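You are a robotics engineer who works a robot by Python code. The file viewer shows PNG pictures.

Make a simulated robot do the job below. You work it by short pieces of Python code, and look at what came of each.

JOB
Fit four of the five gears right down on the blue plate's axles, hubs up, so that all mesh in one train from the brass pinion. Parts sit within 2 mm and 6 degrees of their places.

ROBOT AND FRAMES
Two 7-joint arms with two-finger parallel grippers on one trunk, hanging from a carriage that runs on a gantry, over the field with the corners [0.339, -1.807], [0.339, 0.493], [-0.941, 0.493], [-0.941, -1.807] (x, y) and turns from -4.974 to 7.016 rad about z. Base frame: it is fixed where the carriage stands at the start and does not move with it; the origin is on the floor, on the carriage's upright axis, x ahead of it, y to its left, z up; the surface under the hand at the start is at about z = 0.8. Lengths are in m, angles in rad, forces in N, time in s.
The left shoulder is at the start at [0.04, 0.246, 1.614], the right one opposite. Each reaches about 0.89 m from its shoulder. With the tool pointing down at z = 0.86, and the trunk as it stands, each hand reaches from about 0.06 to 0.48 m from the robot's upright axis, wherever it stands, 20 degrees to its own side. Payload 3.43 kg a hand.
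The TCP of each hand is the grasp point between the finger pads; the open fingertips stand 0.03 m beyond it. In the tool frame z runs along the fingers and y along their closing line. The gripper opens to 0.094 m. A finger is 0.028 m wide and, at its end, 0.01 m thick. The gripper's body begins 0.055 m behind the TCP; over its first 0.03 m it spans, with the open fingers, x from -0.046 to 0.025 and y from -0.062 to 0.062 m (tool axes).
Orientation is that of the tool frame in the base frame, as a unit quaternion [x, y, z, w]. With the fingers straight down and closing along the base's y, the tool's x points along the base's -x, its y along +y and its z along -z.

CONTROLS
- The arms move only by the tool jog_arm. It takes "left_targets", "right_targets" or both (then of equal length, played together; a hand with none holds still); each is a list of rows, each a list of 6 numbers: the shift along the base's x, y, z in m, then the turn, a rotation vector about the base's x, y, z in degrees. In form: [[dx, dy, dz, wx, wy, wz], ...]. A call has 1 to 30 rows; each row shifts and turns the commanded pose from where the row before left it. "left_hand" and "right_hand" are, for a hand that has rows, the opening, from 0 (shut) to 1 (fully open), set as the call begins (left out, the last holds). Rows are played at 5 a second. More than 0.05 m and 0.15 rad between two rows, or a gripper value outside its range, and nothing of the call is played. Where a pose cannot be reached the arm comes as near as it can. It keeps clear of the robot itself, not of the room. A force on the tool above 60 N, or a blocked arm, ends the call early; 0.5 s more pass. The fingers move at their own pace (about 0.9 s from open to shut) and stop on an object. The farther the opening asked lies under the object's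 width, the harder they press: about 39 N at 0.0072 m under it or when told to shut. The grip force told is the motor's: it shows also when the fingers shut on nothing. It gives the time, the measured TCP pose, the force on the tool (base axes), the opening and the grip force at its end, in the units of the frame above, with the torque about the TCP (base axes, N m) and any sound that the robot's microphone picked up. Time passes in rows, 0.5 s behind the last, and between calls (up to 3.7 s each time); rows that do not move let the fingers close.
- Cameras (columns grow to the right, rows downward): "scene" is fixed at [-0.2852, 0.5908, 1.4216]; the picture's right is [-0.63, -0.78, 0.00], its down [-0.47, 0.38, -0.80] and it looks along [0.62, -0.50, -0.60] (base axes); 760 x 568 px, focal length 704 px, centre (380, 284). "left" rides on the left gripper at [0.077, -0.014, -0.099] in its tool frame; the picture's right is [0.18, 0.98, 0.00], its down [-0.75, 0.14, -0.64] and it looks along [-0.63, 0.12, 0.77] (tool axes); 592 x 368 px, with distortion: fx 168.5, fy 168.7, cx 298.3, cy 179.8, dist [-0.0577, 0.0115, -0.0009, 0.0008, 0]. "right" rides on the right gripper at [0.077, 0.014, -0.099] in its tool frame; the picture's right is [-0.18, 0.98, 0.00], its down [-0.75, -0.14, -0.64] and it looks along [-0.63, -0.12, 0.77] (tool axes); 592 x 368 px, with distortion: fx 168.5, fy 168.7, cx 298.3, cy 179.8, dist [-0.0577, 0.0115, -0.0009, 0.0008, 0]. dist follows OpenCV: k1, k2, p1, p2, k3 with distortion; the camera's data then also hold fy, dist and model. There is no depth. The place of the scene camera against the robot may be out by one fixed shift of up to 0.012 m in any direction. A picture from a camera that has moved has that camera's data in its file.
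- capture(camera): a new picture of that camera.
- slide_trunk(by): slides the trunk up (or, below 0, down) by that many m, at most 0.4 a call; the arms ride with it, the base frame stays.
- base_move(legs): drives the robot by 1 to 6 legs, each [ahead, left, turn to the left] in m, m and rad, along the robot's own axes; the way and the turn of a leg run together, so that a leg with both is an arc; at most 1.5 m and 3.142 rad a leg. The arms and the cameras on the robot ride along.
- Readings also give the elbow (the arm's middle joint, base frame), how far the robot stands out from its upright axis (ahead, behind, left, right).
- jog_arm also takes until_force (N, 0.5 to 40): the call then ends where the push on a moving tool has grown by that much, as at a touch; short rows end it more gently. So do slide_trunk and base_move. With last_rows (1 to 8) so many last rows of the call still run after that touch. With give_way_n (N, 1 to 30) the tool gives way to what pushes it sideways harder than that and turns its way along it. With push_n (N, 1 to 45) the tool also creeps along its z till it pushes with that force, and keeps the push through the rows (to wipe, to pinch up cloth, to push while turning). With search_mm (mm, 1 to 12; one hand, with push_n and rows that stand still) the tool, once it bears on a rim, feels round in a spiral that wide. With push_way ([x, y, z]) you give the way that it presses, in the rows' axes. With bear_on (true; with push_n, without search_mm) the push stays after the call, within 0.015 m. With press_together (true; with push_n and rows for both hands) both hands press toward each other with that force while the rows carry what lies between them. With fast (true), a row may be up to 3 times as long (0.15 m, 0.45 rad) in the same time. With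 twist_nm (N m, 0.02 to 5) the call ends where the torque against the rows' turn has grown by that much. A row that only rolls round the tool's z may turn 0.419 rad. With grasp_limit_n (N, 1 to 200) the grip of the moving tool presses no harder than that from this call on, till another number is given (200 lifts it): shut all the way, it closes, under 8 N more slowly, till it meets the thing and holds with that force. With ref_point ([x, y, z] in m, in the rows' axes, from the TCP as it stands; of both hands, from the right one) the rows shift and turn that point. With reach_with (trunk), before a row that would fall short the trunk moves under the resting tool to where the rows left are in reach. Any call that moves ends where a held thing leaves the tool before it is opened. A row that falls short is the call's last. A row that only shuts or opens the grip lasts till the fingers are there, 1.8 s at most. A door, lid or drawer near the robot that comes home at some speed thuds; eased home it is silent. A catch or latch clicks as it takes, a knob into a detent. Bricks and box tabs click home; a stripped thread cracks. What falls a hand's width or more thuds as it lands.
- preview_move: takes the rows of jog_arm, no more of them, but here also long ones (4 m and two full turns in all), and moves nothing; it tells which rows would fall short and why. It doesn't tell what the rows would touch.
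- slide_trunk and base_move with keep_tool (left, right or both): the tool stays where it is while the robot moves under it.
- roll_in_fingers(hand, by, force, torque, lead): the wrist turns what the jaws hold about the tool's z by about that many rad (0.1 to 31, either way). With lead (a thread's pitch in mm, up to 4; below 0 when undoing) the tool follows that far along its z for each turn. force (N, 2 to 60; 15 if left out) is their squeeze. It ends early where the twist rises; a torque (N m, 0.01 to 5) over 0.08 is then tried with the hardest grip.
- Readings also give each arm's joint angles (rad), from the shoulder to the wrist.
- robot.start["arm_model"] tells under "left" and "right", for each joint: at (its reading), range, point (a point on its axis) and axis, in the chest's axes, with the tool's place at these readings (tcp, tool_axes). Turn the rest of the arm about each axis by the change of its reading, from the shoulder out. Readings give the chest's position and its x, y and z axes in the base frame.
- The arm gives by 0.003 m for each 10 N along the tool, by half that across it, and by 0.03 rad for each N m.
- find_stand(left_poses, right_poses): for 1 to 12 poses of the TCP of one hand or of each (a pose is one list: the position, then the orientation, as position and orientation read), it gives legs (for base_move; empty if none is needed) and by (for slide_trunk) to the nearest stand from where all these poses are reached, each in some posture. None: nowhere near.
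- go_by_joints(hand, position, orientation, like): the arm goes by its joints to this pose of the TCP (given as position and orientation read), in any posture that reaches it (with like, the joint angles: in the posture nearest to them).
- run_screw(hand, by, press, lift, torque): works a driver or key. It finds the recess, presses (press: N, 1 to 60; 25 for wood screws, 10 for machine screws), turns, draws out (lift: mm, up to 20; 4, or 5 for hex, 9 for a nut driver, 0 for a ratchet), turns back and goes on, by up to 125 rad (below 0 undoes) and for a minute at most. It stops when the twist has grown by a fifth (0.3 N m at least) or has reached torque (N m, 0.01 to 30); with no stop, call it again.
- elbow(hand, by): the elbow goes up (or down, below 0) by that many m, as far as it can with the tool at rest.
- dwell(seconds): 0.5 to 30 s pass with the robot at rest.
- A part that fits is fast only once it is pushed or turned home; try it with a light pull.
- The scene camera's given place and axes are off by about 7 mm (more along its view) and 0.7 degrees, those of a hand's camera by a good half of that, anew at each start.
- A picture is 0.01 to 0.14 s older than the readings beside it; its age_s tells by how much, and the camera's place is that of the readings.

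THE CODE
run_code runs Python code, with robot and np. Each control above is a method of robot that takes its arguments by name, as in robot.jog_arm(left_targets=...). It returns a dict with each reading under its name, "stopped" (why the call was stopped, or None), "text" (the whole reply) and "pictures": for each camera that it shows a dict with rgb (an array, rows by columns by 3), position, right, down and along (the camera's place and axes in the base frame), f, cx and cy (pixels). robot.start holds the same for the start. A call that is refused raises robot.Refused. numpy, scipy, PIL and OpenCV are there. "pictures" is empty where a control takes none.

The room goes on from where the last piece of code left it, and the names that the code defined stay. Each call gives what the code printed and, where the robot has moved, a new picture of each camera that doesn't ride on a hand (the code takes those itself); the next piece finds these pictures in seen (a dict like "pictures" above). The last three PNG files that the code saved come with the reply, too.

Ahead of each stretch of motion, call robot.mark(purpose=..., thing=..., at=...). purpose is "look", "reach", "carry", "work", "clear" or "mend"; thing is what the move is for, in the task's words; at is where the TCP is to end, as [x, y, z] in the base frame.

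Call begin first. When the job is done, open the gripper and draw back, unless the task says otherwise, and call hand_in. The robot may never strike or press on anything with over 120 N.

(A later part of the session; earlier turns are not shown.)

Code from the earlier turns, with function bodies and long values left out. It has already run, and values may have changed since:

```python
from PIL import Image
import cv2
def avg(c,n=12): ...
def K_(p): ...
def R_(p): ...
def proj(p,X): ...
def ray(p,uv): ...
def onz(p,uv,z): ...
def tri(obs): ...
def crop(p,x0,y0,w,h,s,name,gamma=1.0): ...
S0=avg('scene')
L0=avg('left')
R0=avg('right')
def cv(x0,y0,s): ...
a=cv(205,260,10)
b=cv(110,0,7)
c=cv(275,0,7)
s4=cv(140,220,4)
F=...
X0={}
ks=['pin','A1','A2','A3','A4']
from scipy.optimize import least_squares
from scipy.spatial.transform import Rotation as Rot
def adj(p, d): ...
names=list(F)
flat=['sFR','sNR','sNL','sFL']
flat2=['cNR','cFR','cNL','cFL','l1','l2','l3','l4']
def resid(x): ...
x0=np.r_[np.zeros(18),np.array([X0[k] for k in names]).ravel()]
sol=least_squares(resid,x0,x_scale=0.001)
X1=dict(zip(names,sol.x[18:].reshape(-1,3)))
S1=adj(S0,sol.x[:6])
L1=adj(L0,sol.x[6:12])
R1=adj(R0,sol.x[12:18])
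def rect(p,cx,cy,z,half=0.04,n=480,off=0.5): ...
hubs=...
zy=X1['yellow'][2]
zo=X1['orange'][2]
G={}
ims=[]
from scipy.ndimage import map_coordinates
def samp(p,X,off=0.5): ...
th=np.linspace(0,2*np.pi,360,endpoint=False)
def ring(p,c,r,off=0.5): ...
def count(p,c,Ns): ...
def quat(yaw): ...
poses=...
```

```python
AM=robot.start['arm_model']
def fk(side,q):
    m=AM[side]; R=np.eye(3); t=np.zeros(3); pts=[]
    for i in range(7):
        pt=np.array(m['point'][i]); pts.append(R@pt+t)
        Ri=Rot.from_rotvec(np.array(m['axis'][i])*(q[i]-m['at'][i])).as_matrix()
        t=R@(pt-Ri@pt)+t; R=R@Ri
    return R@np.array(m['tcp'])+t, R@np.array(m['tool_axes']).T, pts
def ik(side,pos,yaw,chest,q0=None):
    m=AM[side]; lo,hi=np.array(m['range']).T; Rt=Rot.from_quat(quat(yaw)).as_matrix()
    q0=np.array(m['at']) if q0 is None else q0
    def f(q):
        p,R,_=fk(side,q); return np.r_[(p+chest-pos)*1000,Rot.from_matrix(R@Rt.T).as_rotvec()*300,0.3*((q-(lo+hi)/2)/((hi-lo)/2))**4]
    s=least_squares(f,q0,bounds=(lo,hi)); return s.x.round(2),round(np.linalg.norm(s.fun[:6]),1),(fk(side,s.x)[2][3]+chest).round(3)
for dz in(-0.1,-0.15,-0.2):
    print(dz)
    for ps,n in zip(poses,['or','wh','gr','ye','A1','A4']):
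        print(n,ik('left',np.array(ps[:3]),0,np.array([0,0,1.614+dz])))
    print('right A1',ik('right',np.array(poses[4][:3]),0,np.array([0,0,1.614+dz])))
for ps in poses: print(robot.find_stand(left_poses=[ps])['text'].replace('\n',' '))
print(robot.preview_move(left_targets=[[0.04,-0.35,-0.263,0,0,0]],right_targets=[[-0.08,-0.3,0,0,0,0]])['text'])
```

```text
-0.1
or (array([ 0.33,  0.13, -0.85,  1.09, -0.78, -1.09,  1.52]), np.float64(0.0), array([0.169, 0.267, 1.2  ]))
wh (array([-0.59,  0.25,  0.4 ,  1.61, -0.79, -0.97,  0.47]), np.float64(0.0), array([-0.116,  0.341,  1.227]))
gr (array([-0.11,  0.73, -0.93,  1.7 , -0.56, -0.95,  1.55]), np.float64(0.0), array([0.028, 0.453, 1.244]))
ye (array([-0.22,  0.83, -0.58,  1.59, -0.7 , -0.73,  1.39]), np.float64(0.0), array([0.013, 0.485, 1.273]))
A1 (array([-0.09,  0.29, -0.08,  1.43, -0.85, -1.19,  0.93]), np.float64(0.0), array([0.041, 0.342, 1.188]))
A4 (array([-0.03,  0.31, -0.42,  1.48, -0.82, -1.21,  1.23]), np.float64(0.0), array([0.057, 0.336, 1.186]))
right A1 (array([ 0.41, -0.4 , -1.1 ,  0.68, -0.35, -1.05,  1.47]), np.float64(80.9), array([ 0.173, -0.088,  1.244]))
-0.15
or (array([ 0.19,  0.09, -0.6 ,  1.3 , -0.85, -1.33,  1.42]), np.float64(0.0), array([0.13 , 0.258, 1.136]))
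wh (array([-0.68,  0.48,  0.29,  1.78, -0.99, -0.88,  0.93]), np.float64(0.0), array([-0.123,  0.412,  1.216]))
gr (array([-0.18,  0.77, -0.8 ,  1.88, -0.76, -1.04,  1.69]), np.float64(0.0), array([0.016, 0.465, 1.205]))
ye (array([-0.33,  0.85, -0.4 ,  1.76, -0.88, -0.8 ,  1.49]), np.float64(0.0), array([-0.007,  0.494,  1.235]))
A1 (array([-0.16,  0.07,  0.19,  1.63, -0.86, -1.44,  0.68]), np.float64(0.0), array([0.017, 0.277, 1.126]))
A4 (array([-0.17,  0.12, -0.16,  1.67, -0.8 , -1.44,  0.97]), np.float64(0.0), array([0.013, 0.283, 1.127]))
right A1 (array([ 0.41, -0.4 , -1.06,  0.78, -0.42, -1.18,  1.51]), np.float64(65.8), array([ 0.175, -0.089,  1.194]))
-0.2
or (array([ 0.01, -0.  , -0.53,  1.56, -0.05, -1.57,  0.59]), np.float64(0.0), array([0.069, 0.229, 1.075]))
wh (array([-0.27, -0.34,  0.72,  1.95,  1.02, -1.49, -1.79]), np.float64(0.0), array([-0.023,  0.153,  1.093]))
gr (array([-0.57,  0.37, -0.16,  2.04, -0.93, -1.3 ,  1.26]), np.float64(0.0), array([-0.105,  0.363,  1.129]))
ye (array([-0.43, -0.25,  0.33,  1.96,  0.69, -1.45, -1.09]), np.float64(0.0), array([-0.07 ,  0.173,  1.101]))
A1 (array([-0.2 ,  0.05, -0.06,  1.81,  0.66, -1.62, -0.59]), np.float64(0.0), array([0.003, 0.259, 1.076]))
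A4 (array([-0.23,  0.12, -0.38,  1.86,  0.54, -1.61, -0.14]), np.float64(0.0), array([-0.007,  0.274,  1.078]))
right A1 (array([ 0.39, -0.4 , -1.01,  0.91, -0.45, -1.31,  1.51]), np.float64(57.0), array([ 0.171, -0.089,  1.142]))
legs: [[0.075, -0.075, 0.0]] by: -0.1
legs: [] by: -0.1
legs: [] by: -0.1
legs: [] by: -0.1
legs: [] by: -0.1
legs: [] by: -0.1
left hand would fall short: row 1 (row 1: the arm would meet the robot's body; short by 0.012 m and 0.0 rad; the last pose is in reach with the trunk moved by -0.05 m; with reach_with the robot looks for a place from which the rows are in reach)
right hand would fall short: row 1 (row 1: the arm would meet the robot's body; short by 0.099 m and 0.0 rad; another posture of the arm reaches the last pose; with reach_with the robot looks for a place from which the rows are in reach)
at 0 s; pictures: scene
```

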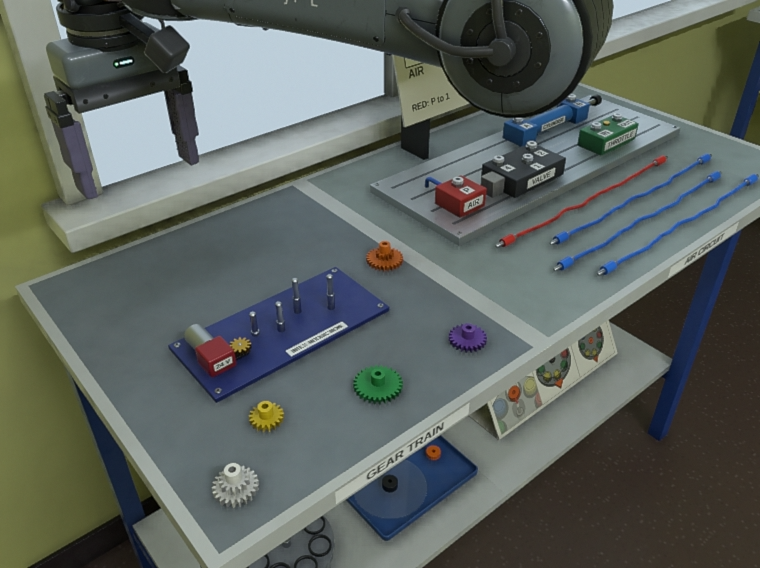

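```python
for d in ([0,-0.25,0],[-0.04,-0.25,0],[-0.03,-0.28,-0.03],[0,-0.3,0],[-0.05,-0.3,-0.05]):
    print(d,robot.preview_move(right_targets=[d+[0,0,0]])['text'])
print(robot.preview_move(left_targets=[[0.02,-0.17,-0.15,0,0,0],[0.02,-0.18,-0.05,0,0,0],[0,0,-0.063,0,0,0]],right_targets=[[0,-0.28,0,0,0,0],[0]*6,[0]*6])['text'])
print(tri([(S0,np.array([404,126.])),(R0,np.array([209,181.]))]))
```

```text
[0, -0.25, 0] right hand would fall short: row 1 (row 1: the arm would meet the robot's body; short by 0.058 m and 0.0 rad; another posture of the arm reaches the last pose; with reach_with the robot looks for a place from which the rows are in reach)
[-0.04, -0.25, 0] right hand would fall short: row 1 (row 1: the arm would meet the robot's body; short by 0.053 m and 0.0 rad; another posture of the arm reaches the last pose; with reach_with the robot looks for a place from which the rows are in reach)
[-0.03, -0.28, -0.03] right hand would fall short: row 1 (row 1: the arm would meet the robot's body; short by 0.035 m and 0.0 rad; another posture of the arm reaches the last pose; with reach_with the robot looks for a place from which the rows are in reach)
[0, -0.3, 0] right hand would fall short: row 1 (row 1: the arm would meet the robot's body; short by 0.108 m and 0.0 rad; another posture of the arm reaches the last pose; with reach_with the robot looks for a place from which the rows are in reach)
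[-0.05, -0.3, -0.05] every row is in reach
left hand would fall short: row 3 (row 3: the arm would meet the robot's body; short by 0.018 m and 0.0 rad; the last pose is in reach with the trunk moved by -0.05 m; with reach_with the robot looks for a place from which the rows are in reach)
right hand would fall short: row 1, 2, 3 (row 1: the arm would meet the robot's body; short by 0.083 m and 0.0 rad; another posture of the arm reaches the last pose; with reach_with the robot looks for a place from which the rows are in reach)
(array([ 0.5871, -0.2217,  0.8954]), [array([20.0214, -7.4771]), array([14.1879,  0.6857])])
at 0 s; pictures: scene
```

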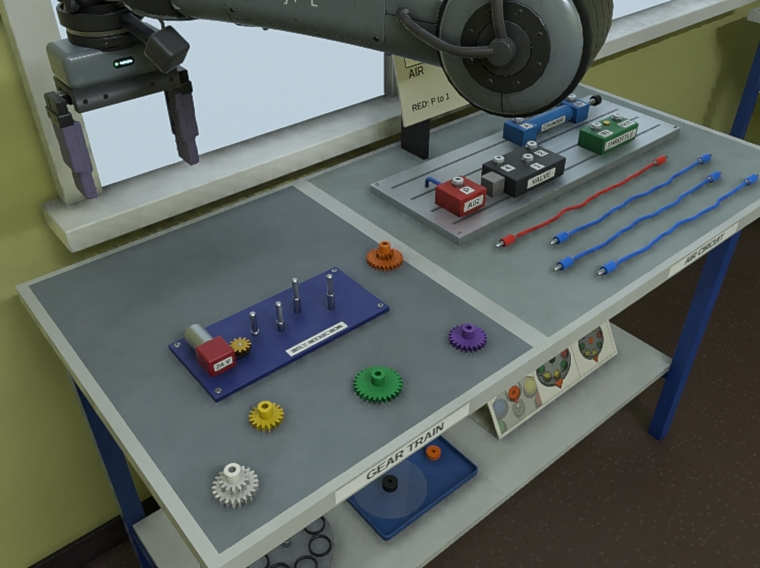

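```python
LOG=[]; V={}
ST=dict(robot.start)
def upd(r,show=True):
    global ST
    ST=r; LOG.append({k:v for k,v in r.items() if k!='pictures'})
    if show:
        e=(Rot.from_quat(r['left_orientation'])*Rot.from_quat([0,1,0,0]).inv()).as_rotvec(degrees=True)
        print('t',r['clock'],'stop',r['stopped'],'pos',r['left_position'],'rot',e.round(2),'F',r['left_wrist_force'],'T',r['left_torque'],'gap',r['left_finger_gap'],r['left_finger_force'])
    return r
def snap(name,n=6,scene=True):
    p=avg('left',n); p['tcp']=np.array(ST['left_position']); p['quat']=np.array(ST['left_orientation']); p['gap']=ST['left_finger_gap']
    V[name]=p
    if scene: V[name+'_s']=avg('scene',n)
    return p
L0['tcp']=np.array(ST['left_position']); L0['quat']=np.array(ST['left_orientation']); L0['gap']=ST['left_finger_gap']; V['v0']=L0
def ease(n):
    t=np.linspace(0,1,n+1); return t*t*(3-2*t)
def line(d,n):
    return (np.diff(ease(n))[:,None]*np.array(d,float)[None,:]).tolist()
robot.mark(purpose='reach',thing='orange gear',at=[0.378,0.042,0.853])
upd(robot.slide_trunk(by=-0.12)); snap('v1')
cur=np.array(ST['left_position'])
d=list(np.array([0.362,0.25,0.94])-cur)+[0,0,0]
lt=line(d,11); rt=line([-0.05,-0.3,-0.05,0,0,0],11)
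pv=robot.preview_move(left_targets=lt+[[0.016,-0.208,-0.03,0,0,0],[0,0,-0.06,0,0,0]],right_targets=rt+[[0]*6]*2)['text']; print(pv)
if 'every row' in pv and 'short' not in pv:
    upd(robot.jog_arm(left_targets=lt,right_targets=rt)); snap('v2')
    print(ST['text'])
    crop(V['v2'],0,0,592,368,3,'a.png')
crop(V['v1'],0,0,592,368,2,'b.png')
```

```text
t 2.0 stop None pos [0.3386, 0.3915, 0.996] rot [0. 0. 0.] F [0.2, -0.6, 0.0] T [-0.02, 0.03, 0.0] gap 0.0939 0.0
every row is in reach
t 4.6 stop None pos [0.3607, 0.2506, 0.9387] rot [0. 0. 0.] F [-0.6, 0.1, 0.1] T [0.0, -0.01, 0.0] gap 0.0939 0.0
clock: 4.6
left_position: [0.3607, 0.2506, 0.9387]
left_orientation: [0.0, 1.0, 0.0, 0.0]
left_wrist_force: [-0.6, 0.1, 0.1]
left_torque: [0.0, -0.01, 0.0]
left_finger_gap: 0.0939
left_finger_force: 0.0
left_joint angles: [-0.209, 0.005, -0.012, 1.792, 0.108, -1.583, -0.096]
left_elbow: [-0.0004, 0.2474, 1.1556]
right_position: [0.3405, -0.2583, 1.0021]
right_orientation: [-0.001, 1.0, 0.001, 0.0]
right_wrist_force: [-0.4, -0.3, -0.6]
right_torque: [-0.01, -0.01, 0.0]
right_finger_gap: 0.094
right_finger_force: 0.0
right_joint angles: [-0.272, 0.016, 0.007, 2.019, 0.098, -1.749, -0.099]
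right_elbow: [-0.0182, -0.2485, 1.1592]
left joints allow a turn about the tool's z of: [4.014, -4.189]
right joints allow a turn about the tool's z of: [3.665, -2.094]
trunk travel left (down, up): [-0.647, 0.134]
robot x, y, heading: [-0.0025, -0.001, 0.002]
stands out: [0.407, 0.094, 0.314, 0.321]
chest position: [-0.0011, 0.0005, 1.4928]
chest axes: [[1.0, 0.0, -0.0001], [0.0, 1.0, 0.0], [0.0001, 0.0, 1.0]]
at 5 s; pictures: scene, a.png, b.png
```

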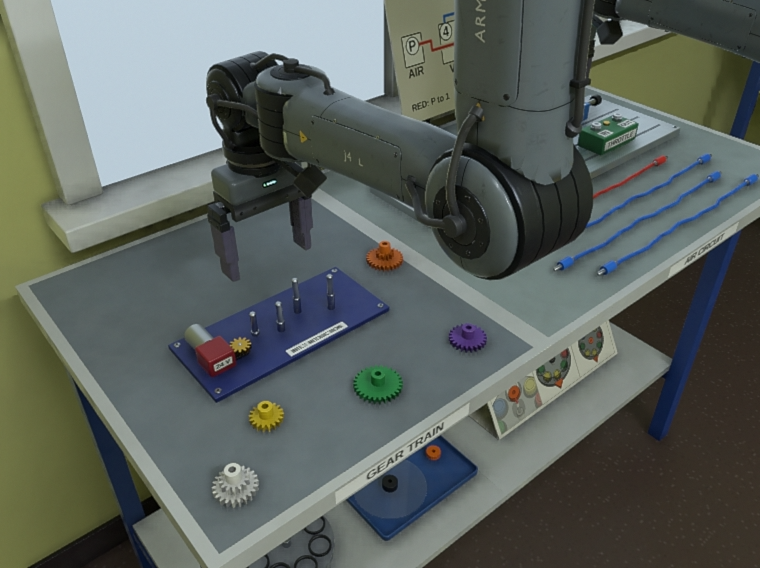

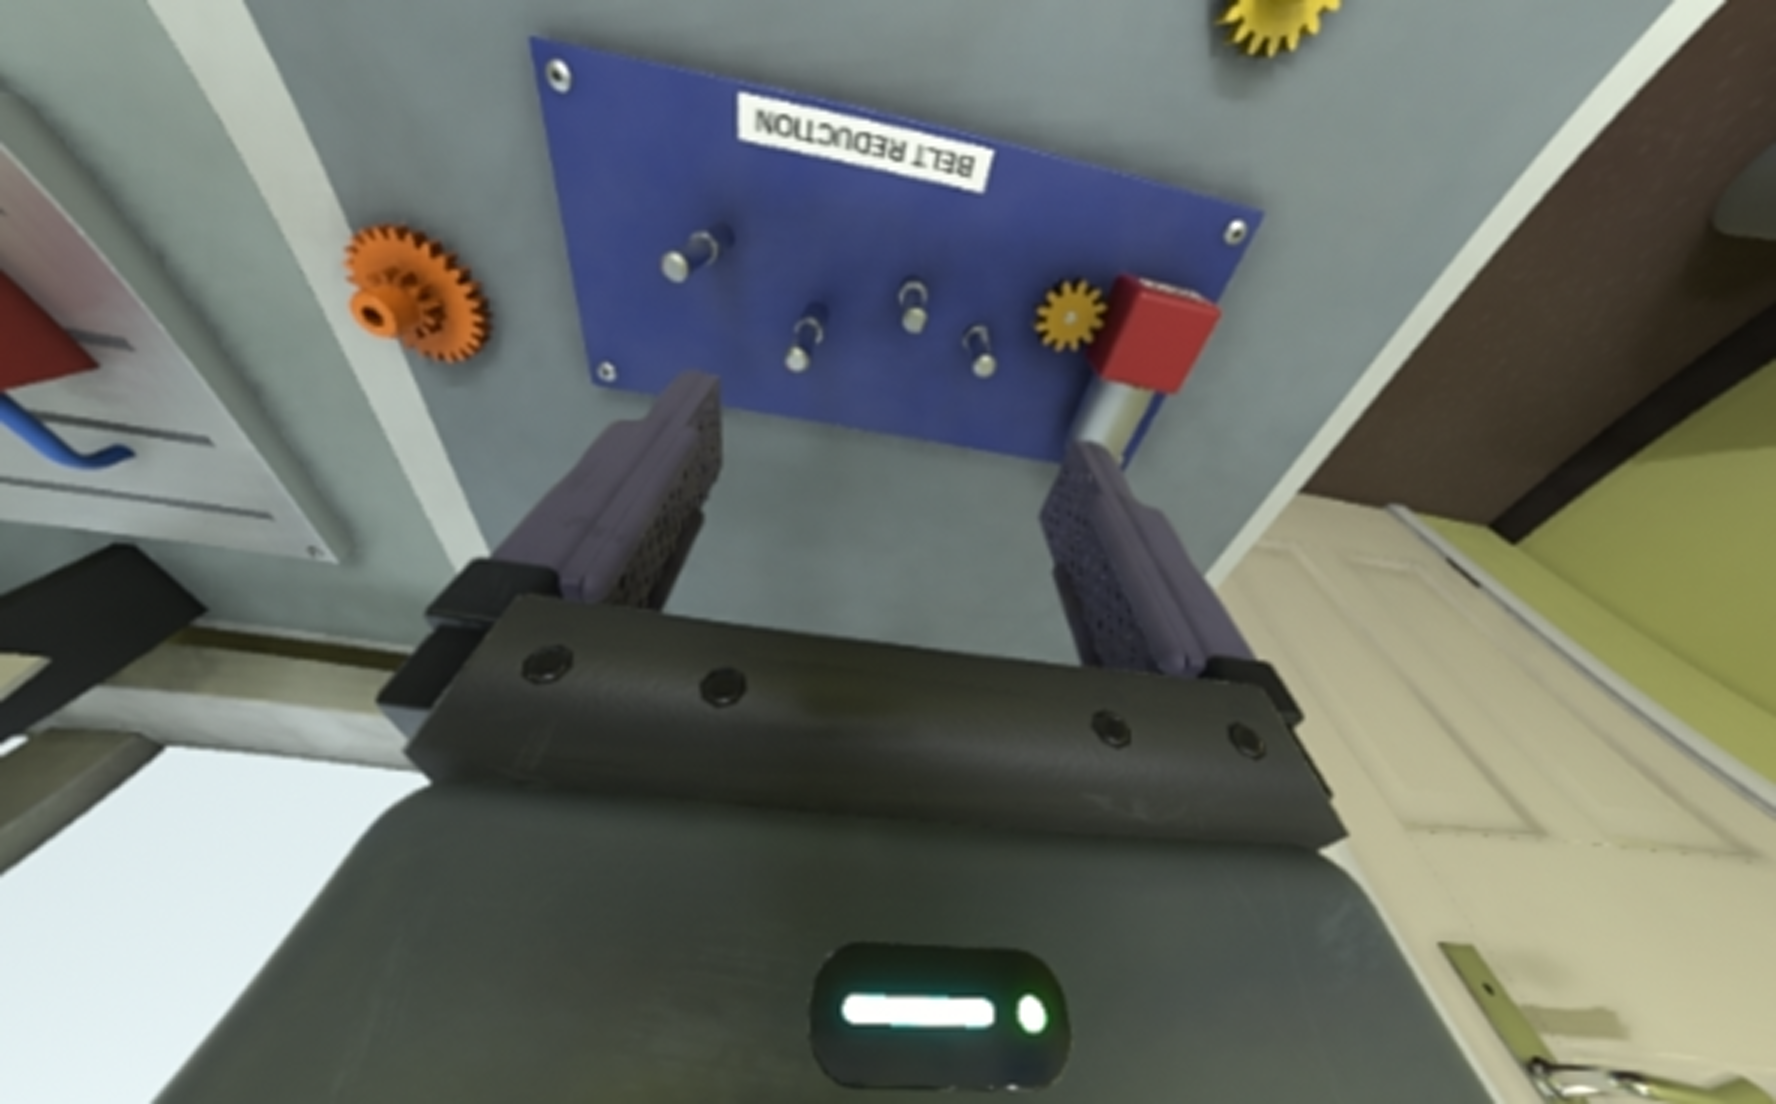

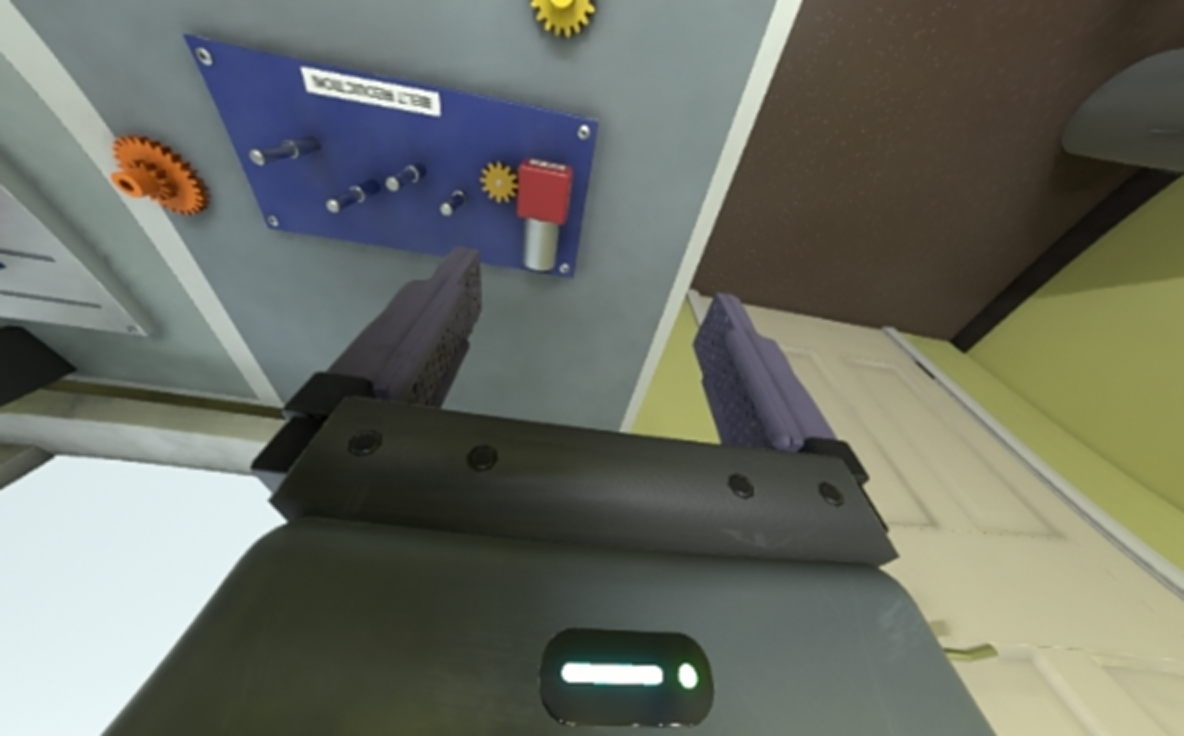

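```python
for k in ['v0','v1','v2']:
    p=V[k]; print(k,p['tcp'],p['position'],p['position']-p['tcp'],p['right'],p['along'])
dL=sol.x[6:12].copy()
def tiles(p,pts,half=12,s=12,cols=6,gamma=0.8,name='a.png'):
    ims=[];org={}
    for k,uv in pts.items():
        x0=int(round(uv[0]))-half;y0=int(round(uv[1]))-half
        pad=np.pad(p['rgb'],((100,100),(100,100),(0,0)))
        if not(-50<x0<p['rgb'].shape[1] and -50<y0<p['rgb'].shape[0]): continue
        im=crop({'rgb':pad},x0+100,y0+100,2*half,2*half,s,None,gamma).copy()
        c=(int(round((uv[0]-x0)*s-.5)),int(round((uv[1]-y0)*s-.5)))
        cv2.drawMarker(im,c,(255,0,0),cv2.MARKER_CROSS,14,1)
        cv2.putText(im,k,(4,16),0,0.6,(255,255,0),1)
        ims.append(im); org[k]=(x0,y0)
    while len(ims)%cols: ims.append(np.zeros_like(ims[0]))
    Image.fromarray(np.vstack([np.hstack(ims[i:i+cols]) for i in range(0,len(ims),cols)])).save(name)
    return org
crop(V['v2'],210,65,170,70,11,'a.png',0.8)
crop(V['v1'],115,55,155,65,12,'b.png',0.8)
crop(V['v2_s'],190,150,150,150,8,'c.png',0.7)
```

```text
v0 [0.3389 0.3919 1.1163] [0.2595 0.3769 1.2135] [-0.0794 -0.015   0.0972] [-0.1841  0.9829 -0.0014] [ 0.6326  0.1174 -0.7656]
v1 [0.3386 0.3915 0.996 ] [0.26   0.3786 1.0952] [-0.0786 -0.0129  0.0992] [-0.1854  0.9826 -0.0006] [ 0.6321  0.1189 -0.7657]
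v2 [0.3607 0.2506 0.9387] [0.2829 0.2367 1.0375] [-0.0778 -0.0139  0.0988] [-0.184   0.9829  0.0004] [ 0.6313  0.1186 -0.7665]
at 5 s; pictures: a.png, b.png, c.png
```

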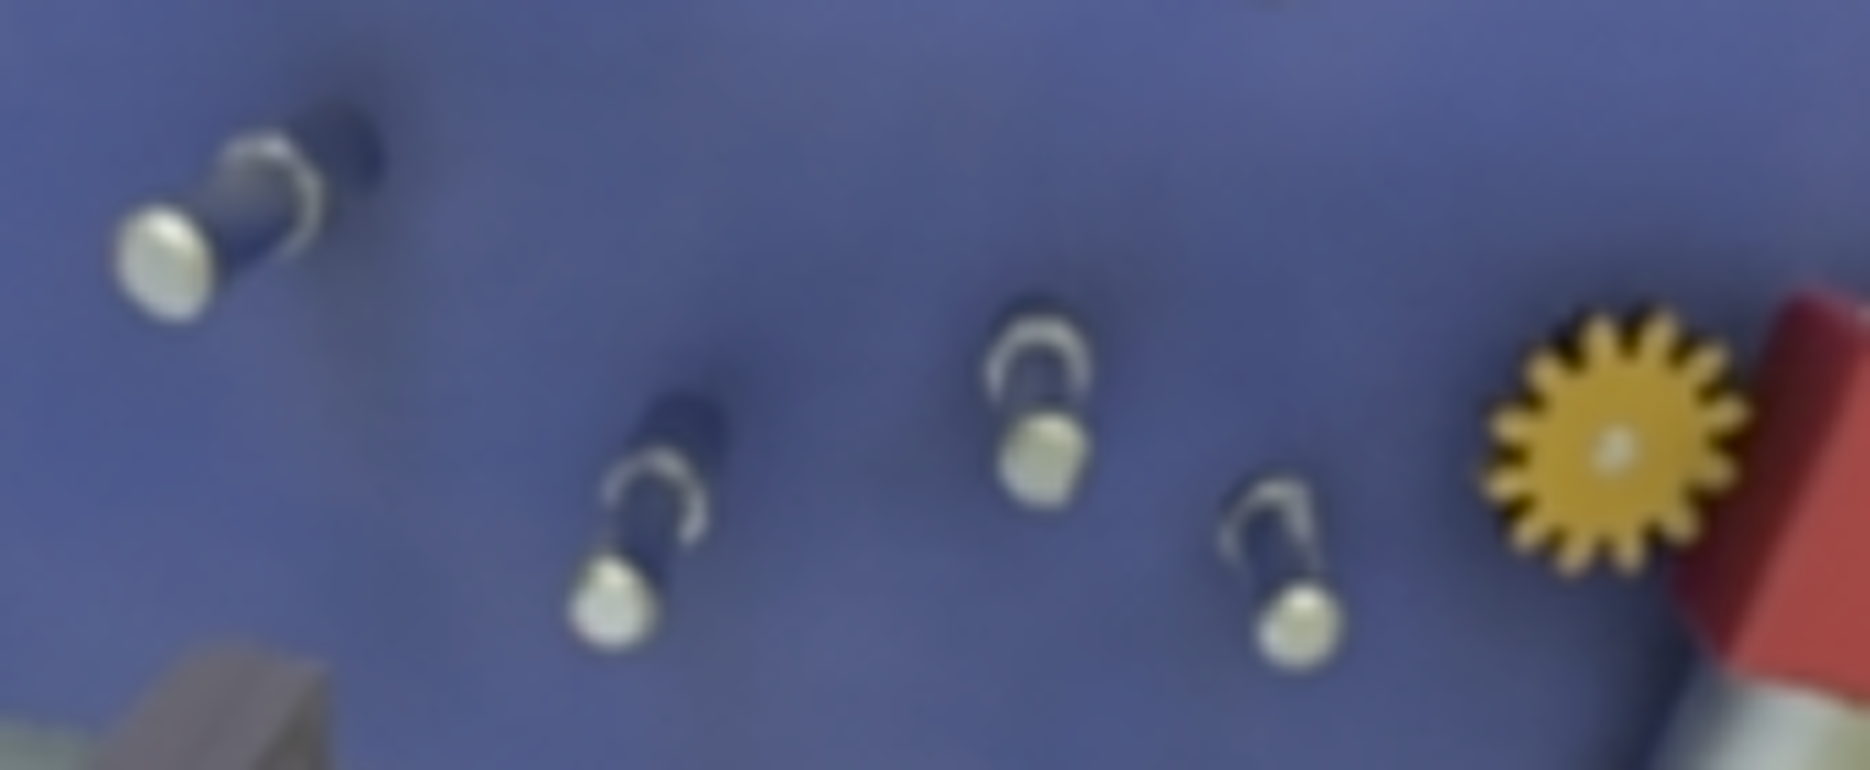

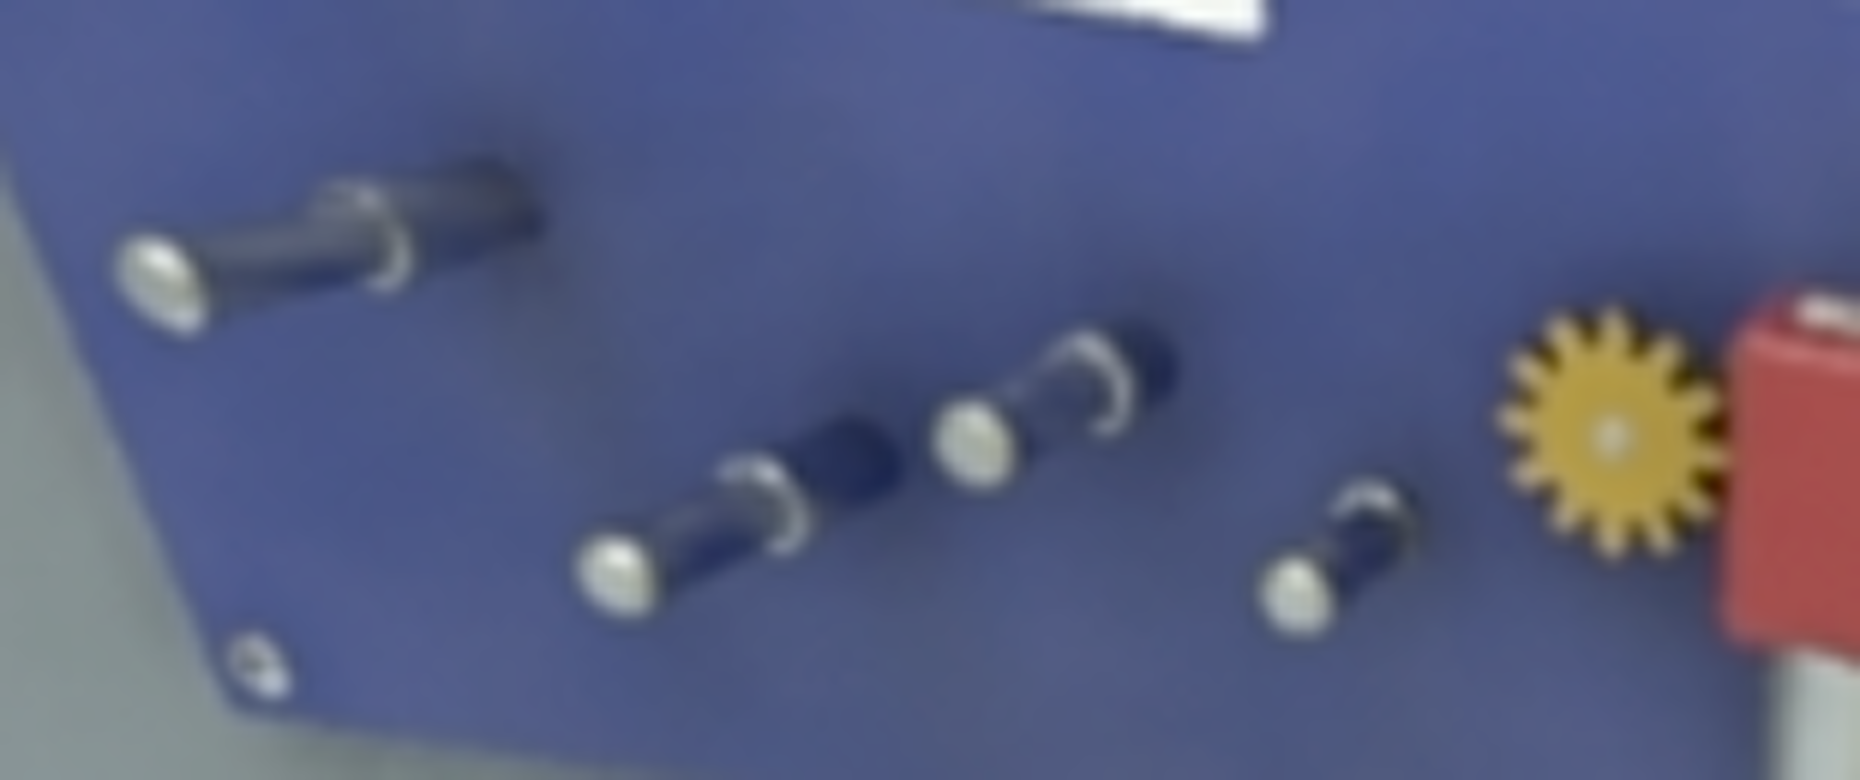

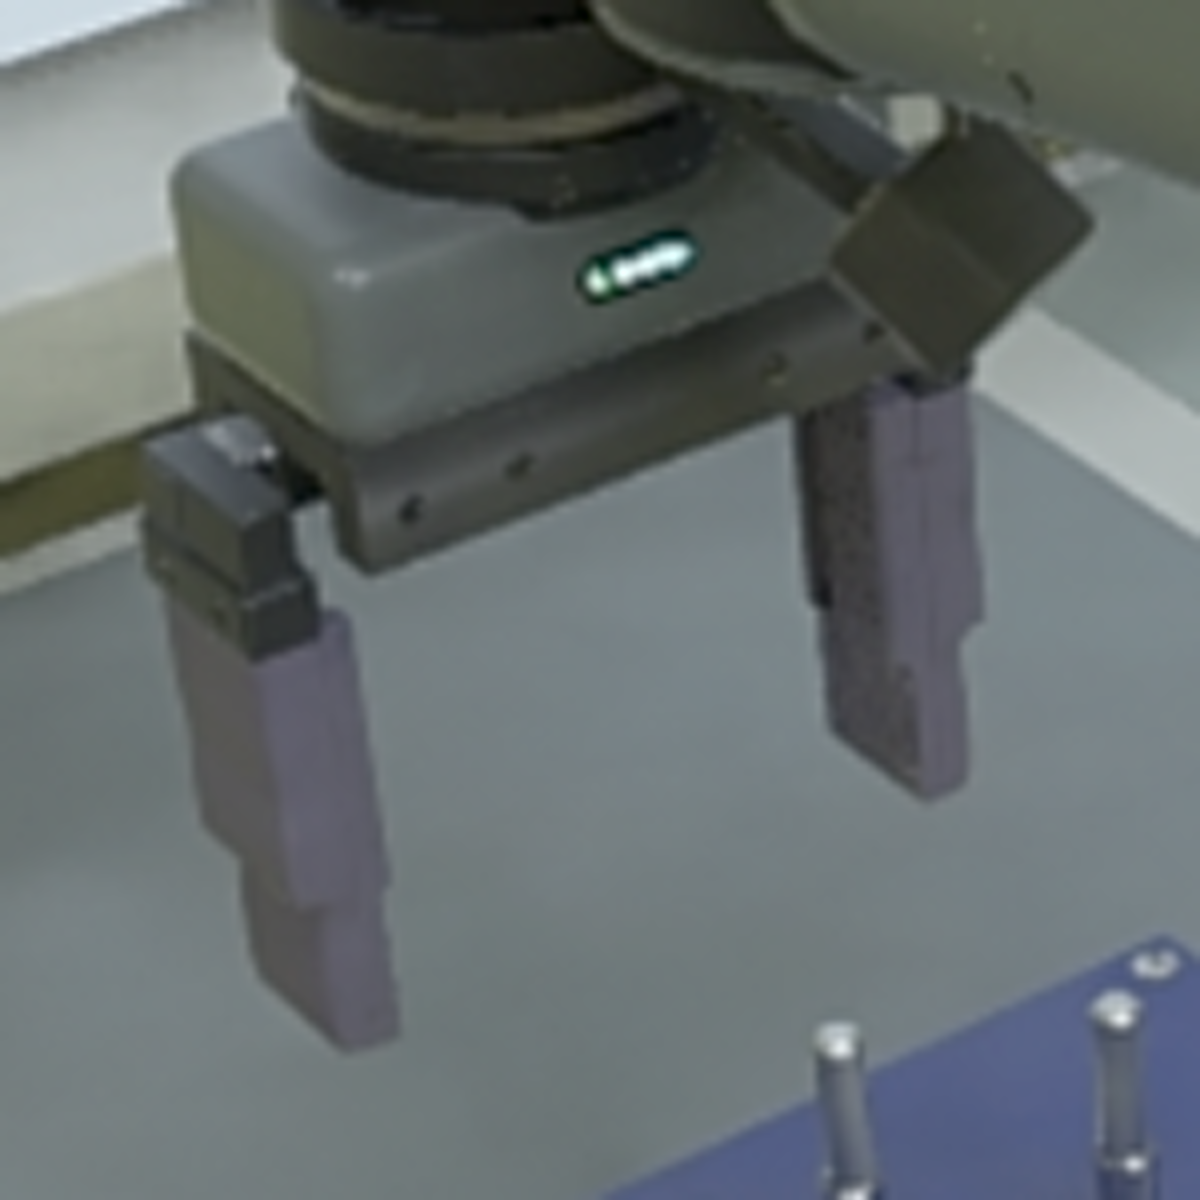

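```python
def blob(p,X,r,dark=False,it=4):
    X=np.array(X,float).copy()
    g=np.linspace(-1.6*r,1.6*r,41); gx,gy=np.meshgrid(g,g); rr=np.hypot(gx,gy).ravel()
    for i in range(it):
        pts=np.c_[X[0]+gx.ravel(),X[1]+gy.ravel(),np.full(gx.size,X[2])]
        c=samp(p,pts); v=c[:,:2].mean(1) if not dark else -c.mean(1)
        bg=np.median(v[(rr>1.3*r)&(rr<1.6*r)]); fg=np.percentile(v[rr<r],70)
        if fg-bg<20: return None
        w=np.clip(((v-bg)/(fg-bg)-0.3)/0.3,0,1)*(rr<1.45*r)
        if i>1: w=np.maximum(w,rr<0.6*r)
        X[:2]=(pts[:,:2]*w[:,None]).sum(0)/w.sum()
    return proj(p,X)[0]
def quad(p,C):
    C=np.array(C); z=C[:,2].mean(); lines=[]; cen=C.mean(0)
    for i in range(4):
        A,B=C[i],C[(i+1)%4]; t=(B-A)/np.linalg.norm(B-A); n=np.array([t[1],-t[0],0]); 
        if n@(A-cen)<0:n=-n
        s=np.linspace(-.0028,.0028,57); pts=[]
        for u in np.linspace(.2,.8,15):
            Q=A+(B-A)*u; v=samp(p,Q+s[:,None]*n)[:,:2].mean(1)
            from scipy.ndimage import gaussian_filter1d
            g=-gaussian_filter1d(v,3,order=1); j=g.argmax(); w=np.clip(g-0.5*g[j],0,None)*(np.abs(s-s[j])<.002)
            pts.append(Q+n*(s@w/w.sum()))
        pts=np.array(pts)[:,:2]; m=pts.mean(0)
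        nn=np.linalg.svd(pts-m)[2][1] if np.linalg.norm(B-A)>.03 else n[:2]
        lines.append((nn,nn@m))
    out=[]
    for i in range(4):
        (n1,d1),(n2,d2)=lines[i-1],lines[i]; q=np.linalg.solve([n1,n2],[d1,d2]); out.append(proj(p,[q[0],q[1],z])[0])
    return out
def pnp(p,obs,X,sig=(.01,.02)):
    f=lambda d: np.r_[np.concatenate([(proj(adj(p,d),X[k])[0]-uv)/.2 for k,uv in obs.items()]),d[:3]/sig[0],d[3:]/sig[1]]
    s=least_squares(f,np.zeros(6),x_scale=.001,loss='soft_l1'); return adj(p,s.x),s
RAD={'A1':.004,'A2':.004,'A3':.004,'A4':.004,'sFR':.0038,'sNR':.0038,'sNL':.0038,'sFL':.0038}
def measure(p,X,keys):
    o={}
    for k in keys:
        if k in RAD: uv=blob(p,X[k],RAD[k])
        elif k in G: uv=blob(p,X[k],.0042,dark=True)
        elif k=='label':
            o.update(zip(['l1','l2','l3','l4'],quad(p,[X[j] for j in ['l1','l2','l3','l4']]))); continue
        if uv is not None:o[k]=uv
    return o
a2=cv(210,65,11); b1=cv(115,55,12)
init={'v2':{'A1':a2(1299,627),'A2':a2(1044,459),'A3':a2(612,603),'A4':a2(166,264),'pin':a2(1614,448),'sNR':np.array([558,75])/3,'sNL':np.array([1236,232])/3,'sFR':np.array([606,371])/3},
'v1':{'A1':b1(1298,595),'A2':b1(976,442),'A3':b1(619,575),'A4':b1(163,284),'pin':b1(1612,436),'sNR':np.array([204,56])/2,'sNL':np.array([584,131])/2,'sFR':b1(259,665)}}
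XX=dict(X1); XX.update({k:G[k] for k in ['white','green','purple']})
AX=['A1','A2','A3','A4']
OBS={}
for k,keys in [('v1',AX+flat+['label','orange']),('v2',AX+flat[:3]+['label','orange'])]:
    q,s=pnp(V[k],init[k],XX); OBS[k]=measure(q,XX,keys); OBS[k]['pin']=init[k]['pin']
OBS['v0']=measure(L1,XX,AX+flat+['label','orange','yellow']); OBS['v0']['pin']=F['pin'][1]
OS=measure(S1,XX,flat+['label']); OS.update({k:F[k][0] for k in AX+['pin']}); OS.update(hubs)
OR=measure(R1,XX,AX+flat[:2]+['label','orange']); OR['pin']=F['pin'][2]
tiles(V['v2'],OBS['v2'],name='a.png',cols=7,half=10); tiles(S0,OS,name='b.png',cols=7,half=10)
Image.fromarray(np.hstack([crop(V['v2'],195,115,60,70,13,None,0.7),crop(V['v1'],335,138,60,70,13,None,0.7)])).save('c.png')
```

```text
at 5 s; pictures: a.png, b.png, c.png
```

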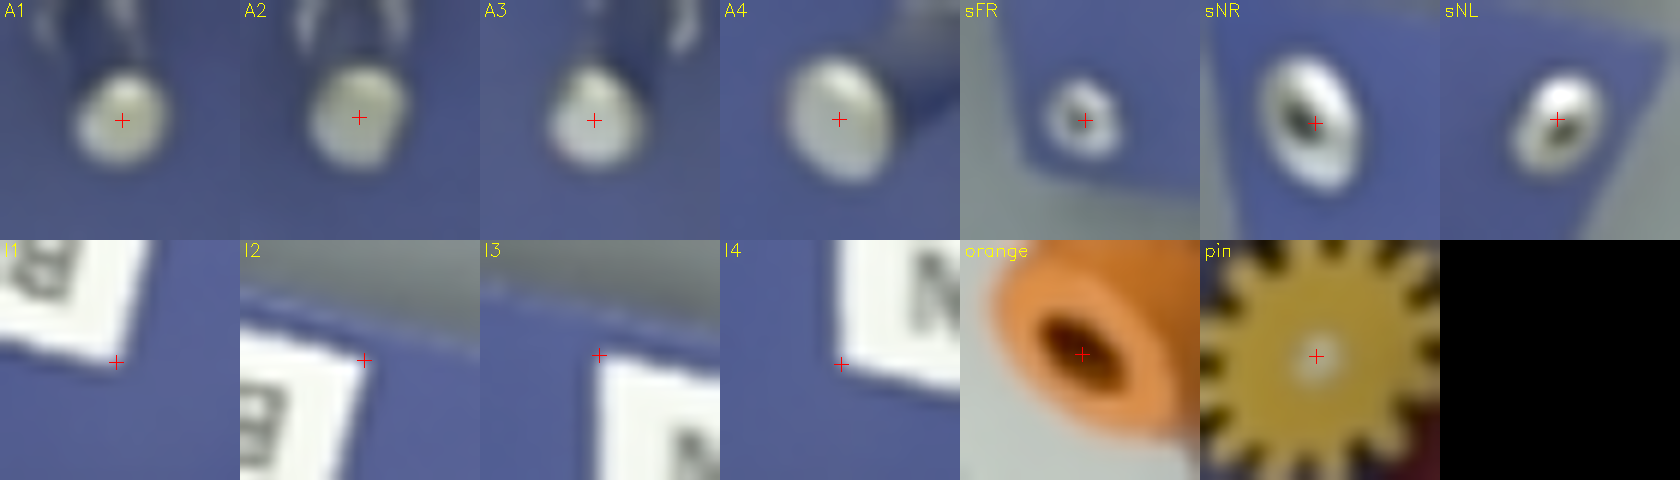

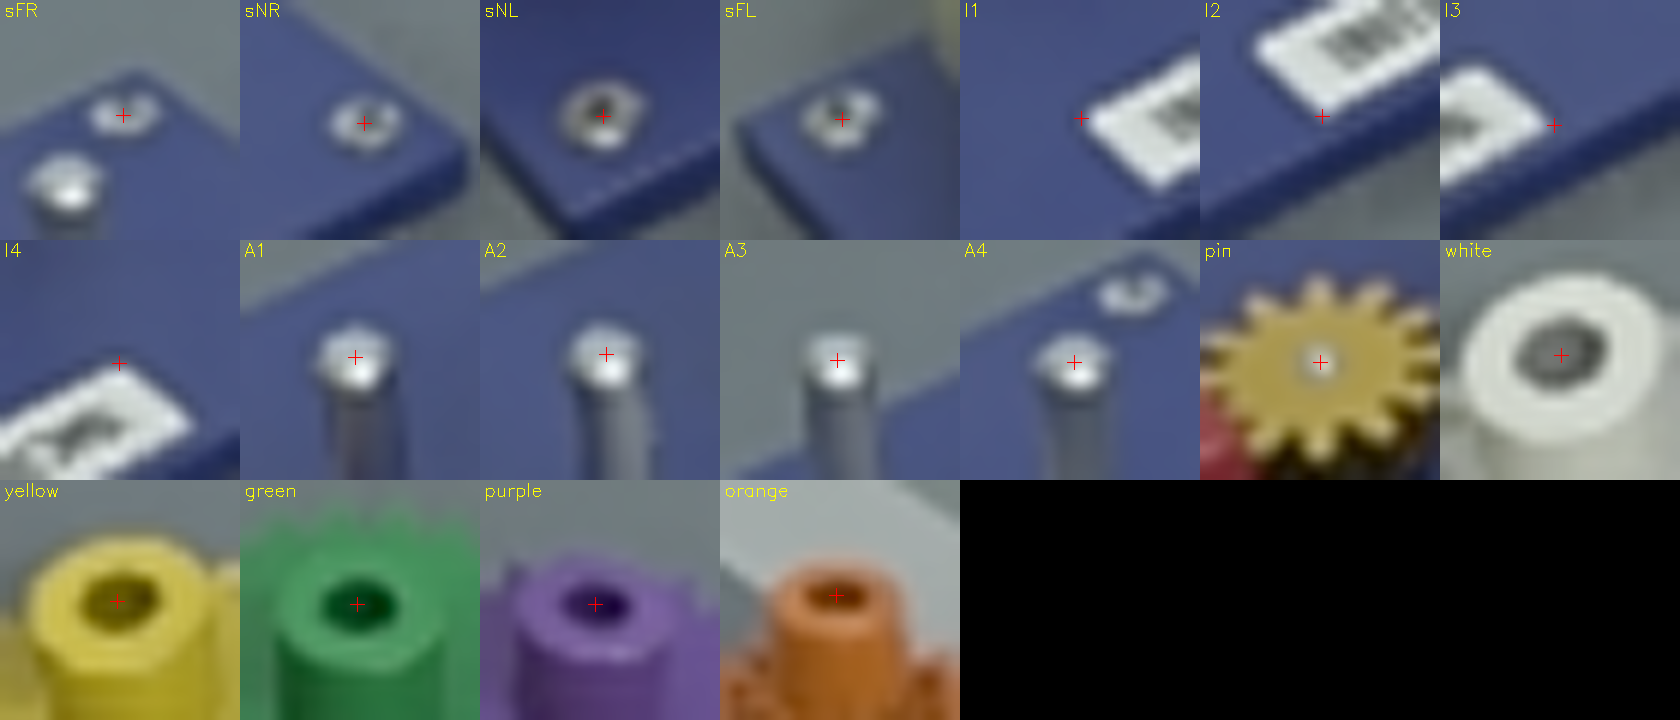

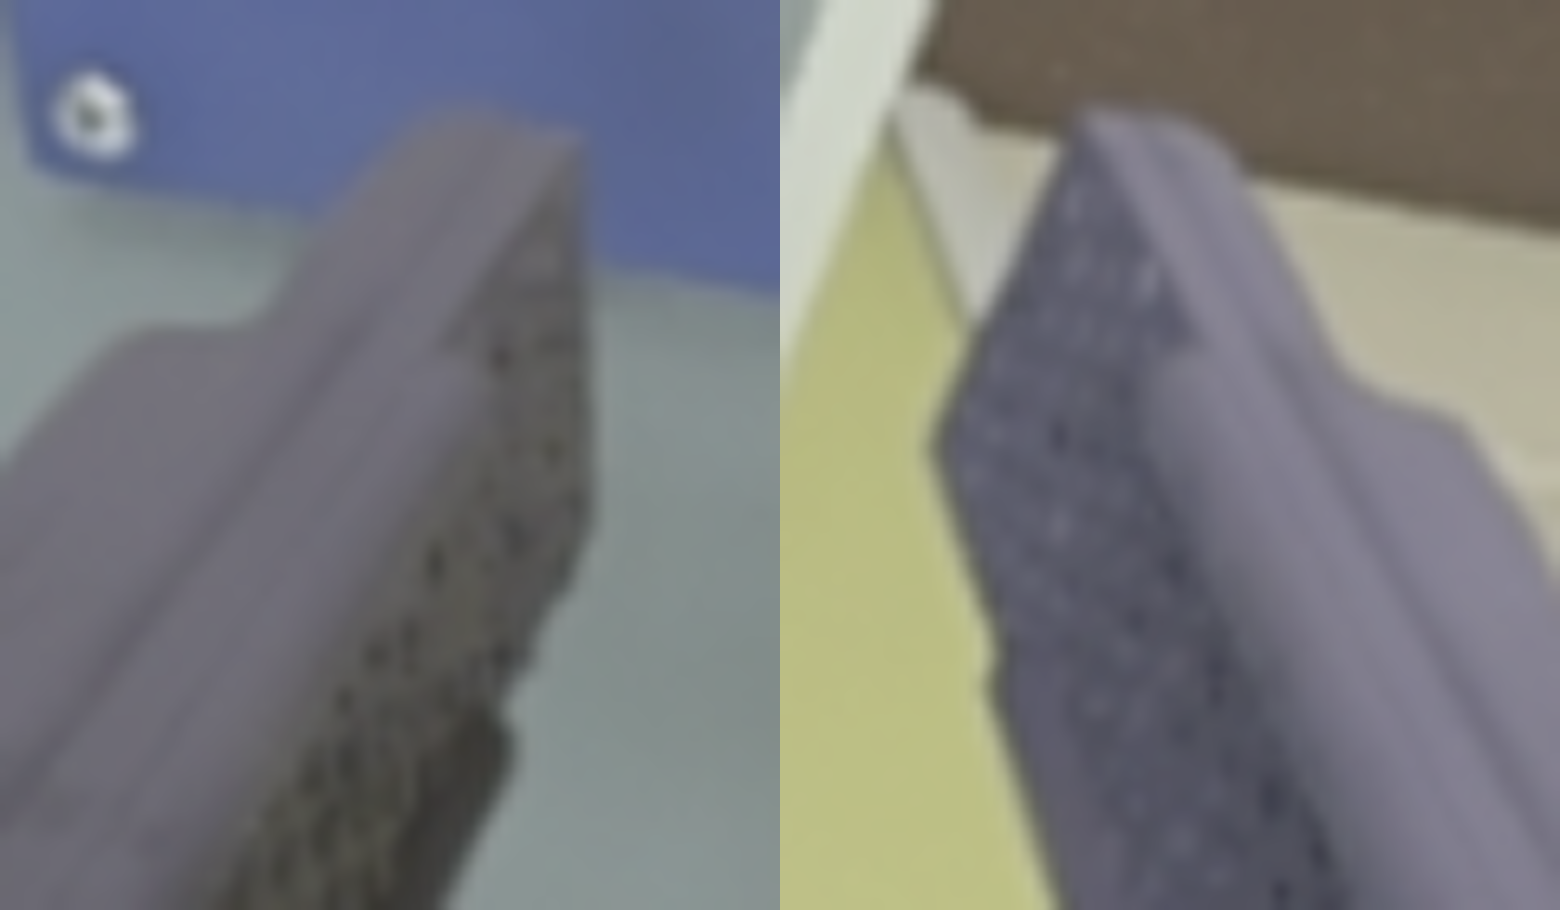

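```python
Rt0=Rot.from_quat([0,1,0,0]).as_matrix()
Rm0=R_(V['v2'])@Rt0   # rows: cam axes in tool frame
tm0=np.array([0.0775,-0.014,-0.099])
INTR={k:V['v2'][k] for k in ['f','fy','cx','cy','dist']}
def lcam(pos,Rt,m):
    Rm=Rot.from_rotvec(m[3:6]).as_matrix()@Rm0
    Rw=Rm@Rt.T
    q=dict(INTR); q.update(position=pos+Rt@(tm0+m[:3]),right=Rw[0],down=Rw[1],along=Rw[2]); q['cx']+=m[6]; q['cy']+=m[7]
    return q
def toolpose(p,d):
    return p['tcp']+d[:3], Rot.from_rotvec(d[3:6]).as_matrix()@Rot.from_quat(p['quat']).as_matrix()
FING=[((1,-1),(239.8,125.4)),((-1,-1),(240.8,155)),((1,1),(358.2,146.1)),((-1,1),(346.4,172.5))]
c8=cv(190,150,8)
SF={'v2':[((-1,-1),c8(831,733)),((1,-1),c8(925,803)),((1,1),c8(401,1037))]}
def bundle():
    global XX,MNT,SC,TP,RC
    vs=list(OBS); nm=sorted({k for v in vs for k in OBS[v]})
    def unpack(x):
        return x[:6],x[6:12],x[12:20],x[20],dict(zip(vs,x[21:21+6*len(vs)].reshape(-1,6))),dict(zip(nm,x[21+6*len(vs):].reshape(-1,3)))
    def f(x):
        ds,dr,m,w,dv,X=unpack(x); r=[]
        sc=adj(S0,ds); rc=adj(R0,dr)
        for cam,o,sg in[(sc,OS,.3),(rc,OR,.25)]+[(lcam(*toolpose(V[v],dv[v]),m),OBS[v],.2) for v in vs]:
            kk=[k for k in o if k in X]
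            r.append(((proj(cam,[X[k] for k in kk])-np.array([o[k] for k in kk]))/sg).ravel())
        for v in vs: r.append(dv[v]/np.array([.0006]*3+[.001]*3))
        c0=lcam(np.zeros(3),np.eye(3),m)
        for (sx,sy),uv in FING: r.append((proj(c0,[sx*w,sy*.047,.03])[0]-uv)/.6)
        for v in SF:
            pos,Rt=toolpose(V[v],dv[v])
            for (sx,sy),uv in SF[v]: r.append((proj(sc,pos+Rt@[sx*w,sy*V[v]['gap']/2,.03])[0]-uv)/.6)
        r+=[ds/[.006,.006,.008,.008,.008,.008],dr/np.array([.003]*3+[.006]*3),(m-[0,0,0,0,0,0,.25,.25])/np.array([.003]*3+[.006]*3+[.5,.5]),[(w-.013)/.001]]
        for fl in(flat,['l1','l2','l3','l4'],['A3','A4']):
            z=np.array([X[k][2] for k in fl]); r.append((z-z.mean())/.0001)
        return np.concatenate(r)
    x0=np.r_[np.zeros(20),.013,np.zeros(6*len(vs)),np.array([XX[k] for k in nm]).ravel()]
    s=least_squares(f,x0,x_scale='jac',loss='soft_l1',f_scale=2)
    ds,dr,m,w,dv,X=unpack(s.x); XX.update(X); MNT=m; SC=adj(S0,ds); RC=adj(R0,dr); TP={v:toolpose(V[v],dv[v]) for v in vs}
    sd=np.sqrt(np.diag(np.linalg.inv(s.jac.T@s.jac))); sX=unpack(sd)[5]
    print('cost',s.cost,len(s.fun),len(x0),'\nscene',ds,'\nmount',m,'sd',unpack(sd)[2],'w',w)
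    for v in vs: print(v,dv[v])
    for k in nm: print(k,X[k],sX[k])
    print([round(1e3*np.linalg.norm((X[ks[i]]-X[ks[i+1]])[:2]),2) for i in range(4)])
bundle()
def camof(v):
    q=lcam(*TP[v],MNT); q['rgb']=V[v]['rgb']; q['rgbf']=V[v]['rgbf']; return q
```

```text
cost 24.777349195598177 201 84 
scene [-0.0092  0.0058  0.0028  0.0038 -0.0045 -0.0069] 
mount [-0.007   0.0019  0.0066  0.0041  0.0046  0.0055  0.3253  0.1316] sd [0.0006 0.0005 0.0006 0.0033 0.0025 0.0025 0.4362 0.4485] w 0.013412878775976191
v1 [-0.0003 -0.      0.0004 -0.0001  0.0001 -0.0003]
v2 [ 0.0005  0.0004 -0.      0.     -0.0004  0.0004]
v0 [-0.0002 -0.0005 -0.0003 -0.0001  0.0002 -0.0002]
A1 [0.3567 0.2846 0.8411] [0.0008 0.0006 0.001 ]
A2 [0.3424 0.254  0.8509] [0.0008 0.0006 0.001 ]
A3 [0.36   0.2161 0.8605] [0.0008 0.0007 0.001 ]
A4 [0.3371 0.1766 0.8605] [0.0008 0.0008 0.001 ]
l1 [0.3047 0.273  0.8072] [0.0008 0.0006 0.0011]
l2 [0.2912 0.2731 0.8072] [0.0008 0.0006 0.0011]
l3 [0.2912 0.1824 0.8072] [0.0009 0.0008 0.0011]
l4 [0.3047 0.1828 0.8072] [0.0009 0.0008 0.0011]
orange [0.3835 0.0425 0.8306] [0.0012 0.0013 0.0012]
pin [0.3376 0.3173 0.8212] [0.0008 0.0006 0.0011]
sFL [0.4018 0.3731 0.8079] [0.0011 0.0007 0.0011]
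sFR [0.4025 0.1226 0.8079] [0.0011 0.001  0.0011]
sNL [0.2964 0.3732 0.8079] [0.0008 0.0006 0.0011]
sNR [0.2968 0.1225 0.8079] [0.0009 0.001  0.0011]
yellow [0.229  0.3494 0.8212] [0.0008 0.0007 0.0013]
[np.float64(37.86), np.float64(33.81), np.float64(41.77), np.float64(45.67)]
at 5 s; pictures: none, as the robot has not moved
```

```python
CMD=np.array([0.362,0.25,0.94]); YAW=0.0
def bez(pts,n,dyaw=0,yaw_end=1.0):
    from scipy.special import comb
    pts=np.array(pts,float); t=np.linspace(0,1,400); m=len(pts)-1
    C=sum(comb(m,i)*((1-t)**(m-i)*t**i)[:,None]*pts[i] for i in range(m+1))
    s=np.r_[0,np.cumsum(np.linalg.norm(np.diff(C,axis=0),axis=1))]; e=ease(n)
    Q=np.stack([np.interp(e*s[-1],s,C[:,i]) for i in range(3)],1)
    tt=np.clip(np.linspace(0,1,n+1)/yaw_end,0,1); y=dyaw*tt*tt*(3-2*tt)
    return np.c_[np.diff(Q,axis=0),np.zeros((n,2)),np.diff(y)].tolist(),Q
cur=TP['v2'][0]
tgt=np.array([0.3835,0.0425,0.882])
rows,Q=bez([cur,[0.380,0.06,0.935],tgt],10); print(Q)
upd(robot.jog_arm(left_targets=rows,left_hand=0.42)); CMD=tgt.copy()
snap('v3'); print(V['v3']['position']-V['v3']['tcp'])
crop(V['v3'],0,0,592,368,3,'a.png'); crop(V['v3'],240,60,130,120,9,'b.png',0.8)
```

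```text
[[0.3612 0.251  0.9387]
 [0.3618 0.2447 0.9386]
 [0.3635 0.2276 0.938 ]
 [0.366  0.2025 0.9368]
 [0.3691 0.172  0.9344]
 [0.3724 0.139  0.9301]
 [0.3759 0.1064 0.9235]
 [0.379  0.0775 0.9137]
 [0.3816 0.0559 0.9008]
 [0.3831 0.045  0.8878]
 [0.3835 0.0425 0.882 ]]
t 7.0 stop None pos [0.3833, 0.0414, 0.8841] rot [0.11 0.   0.  ] F [0.4, -0.2, -0.3] T [-0.01, -0.03, -0.02] gap 0.0393 0.1
[-0.079  -0.0134  0.099 ]
at 7 s; pictures: scene, a.png, b.png
```

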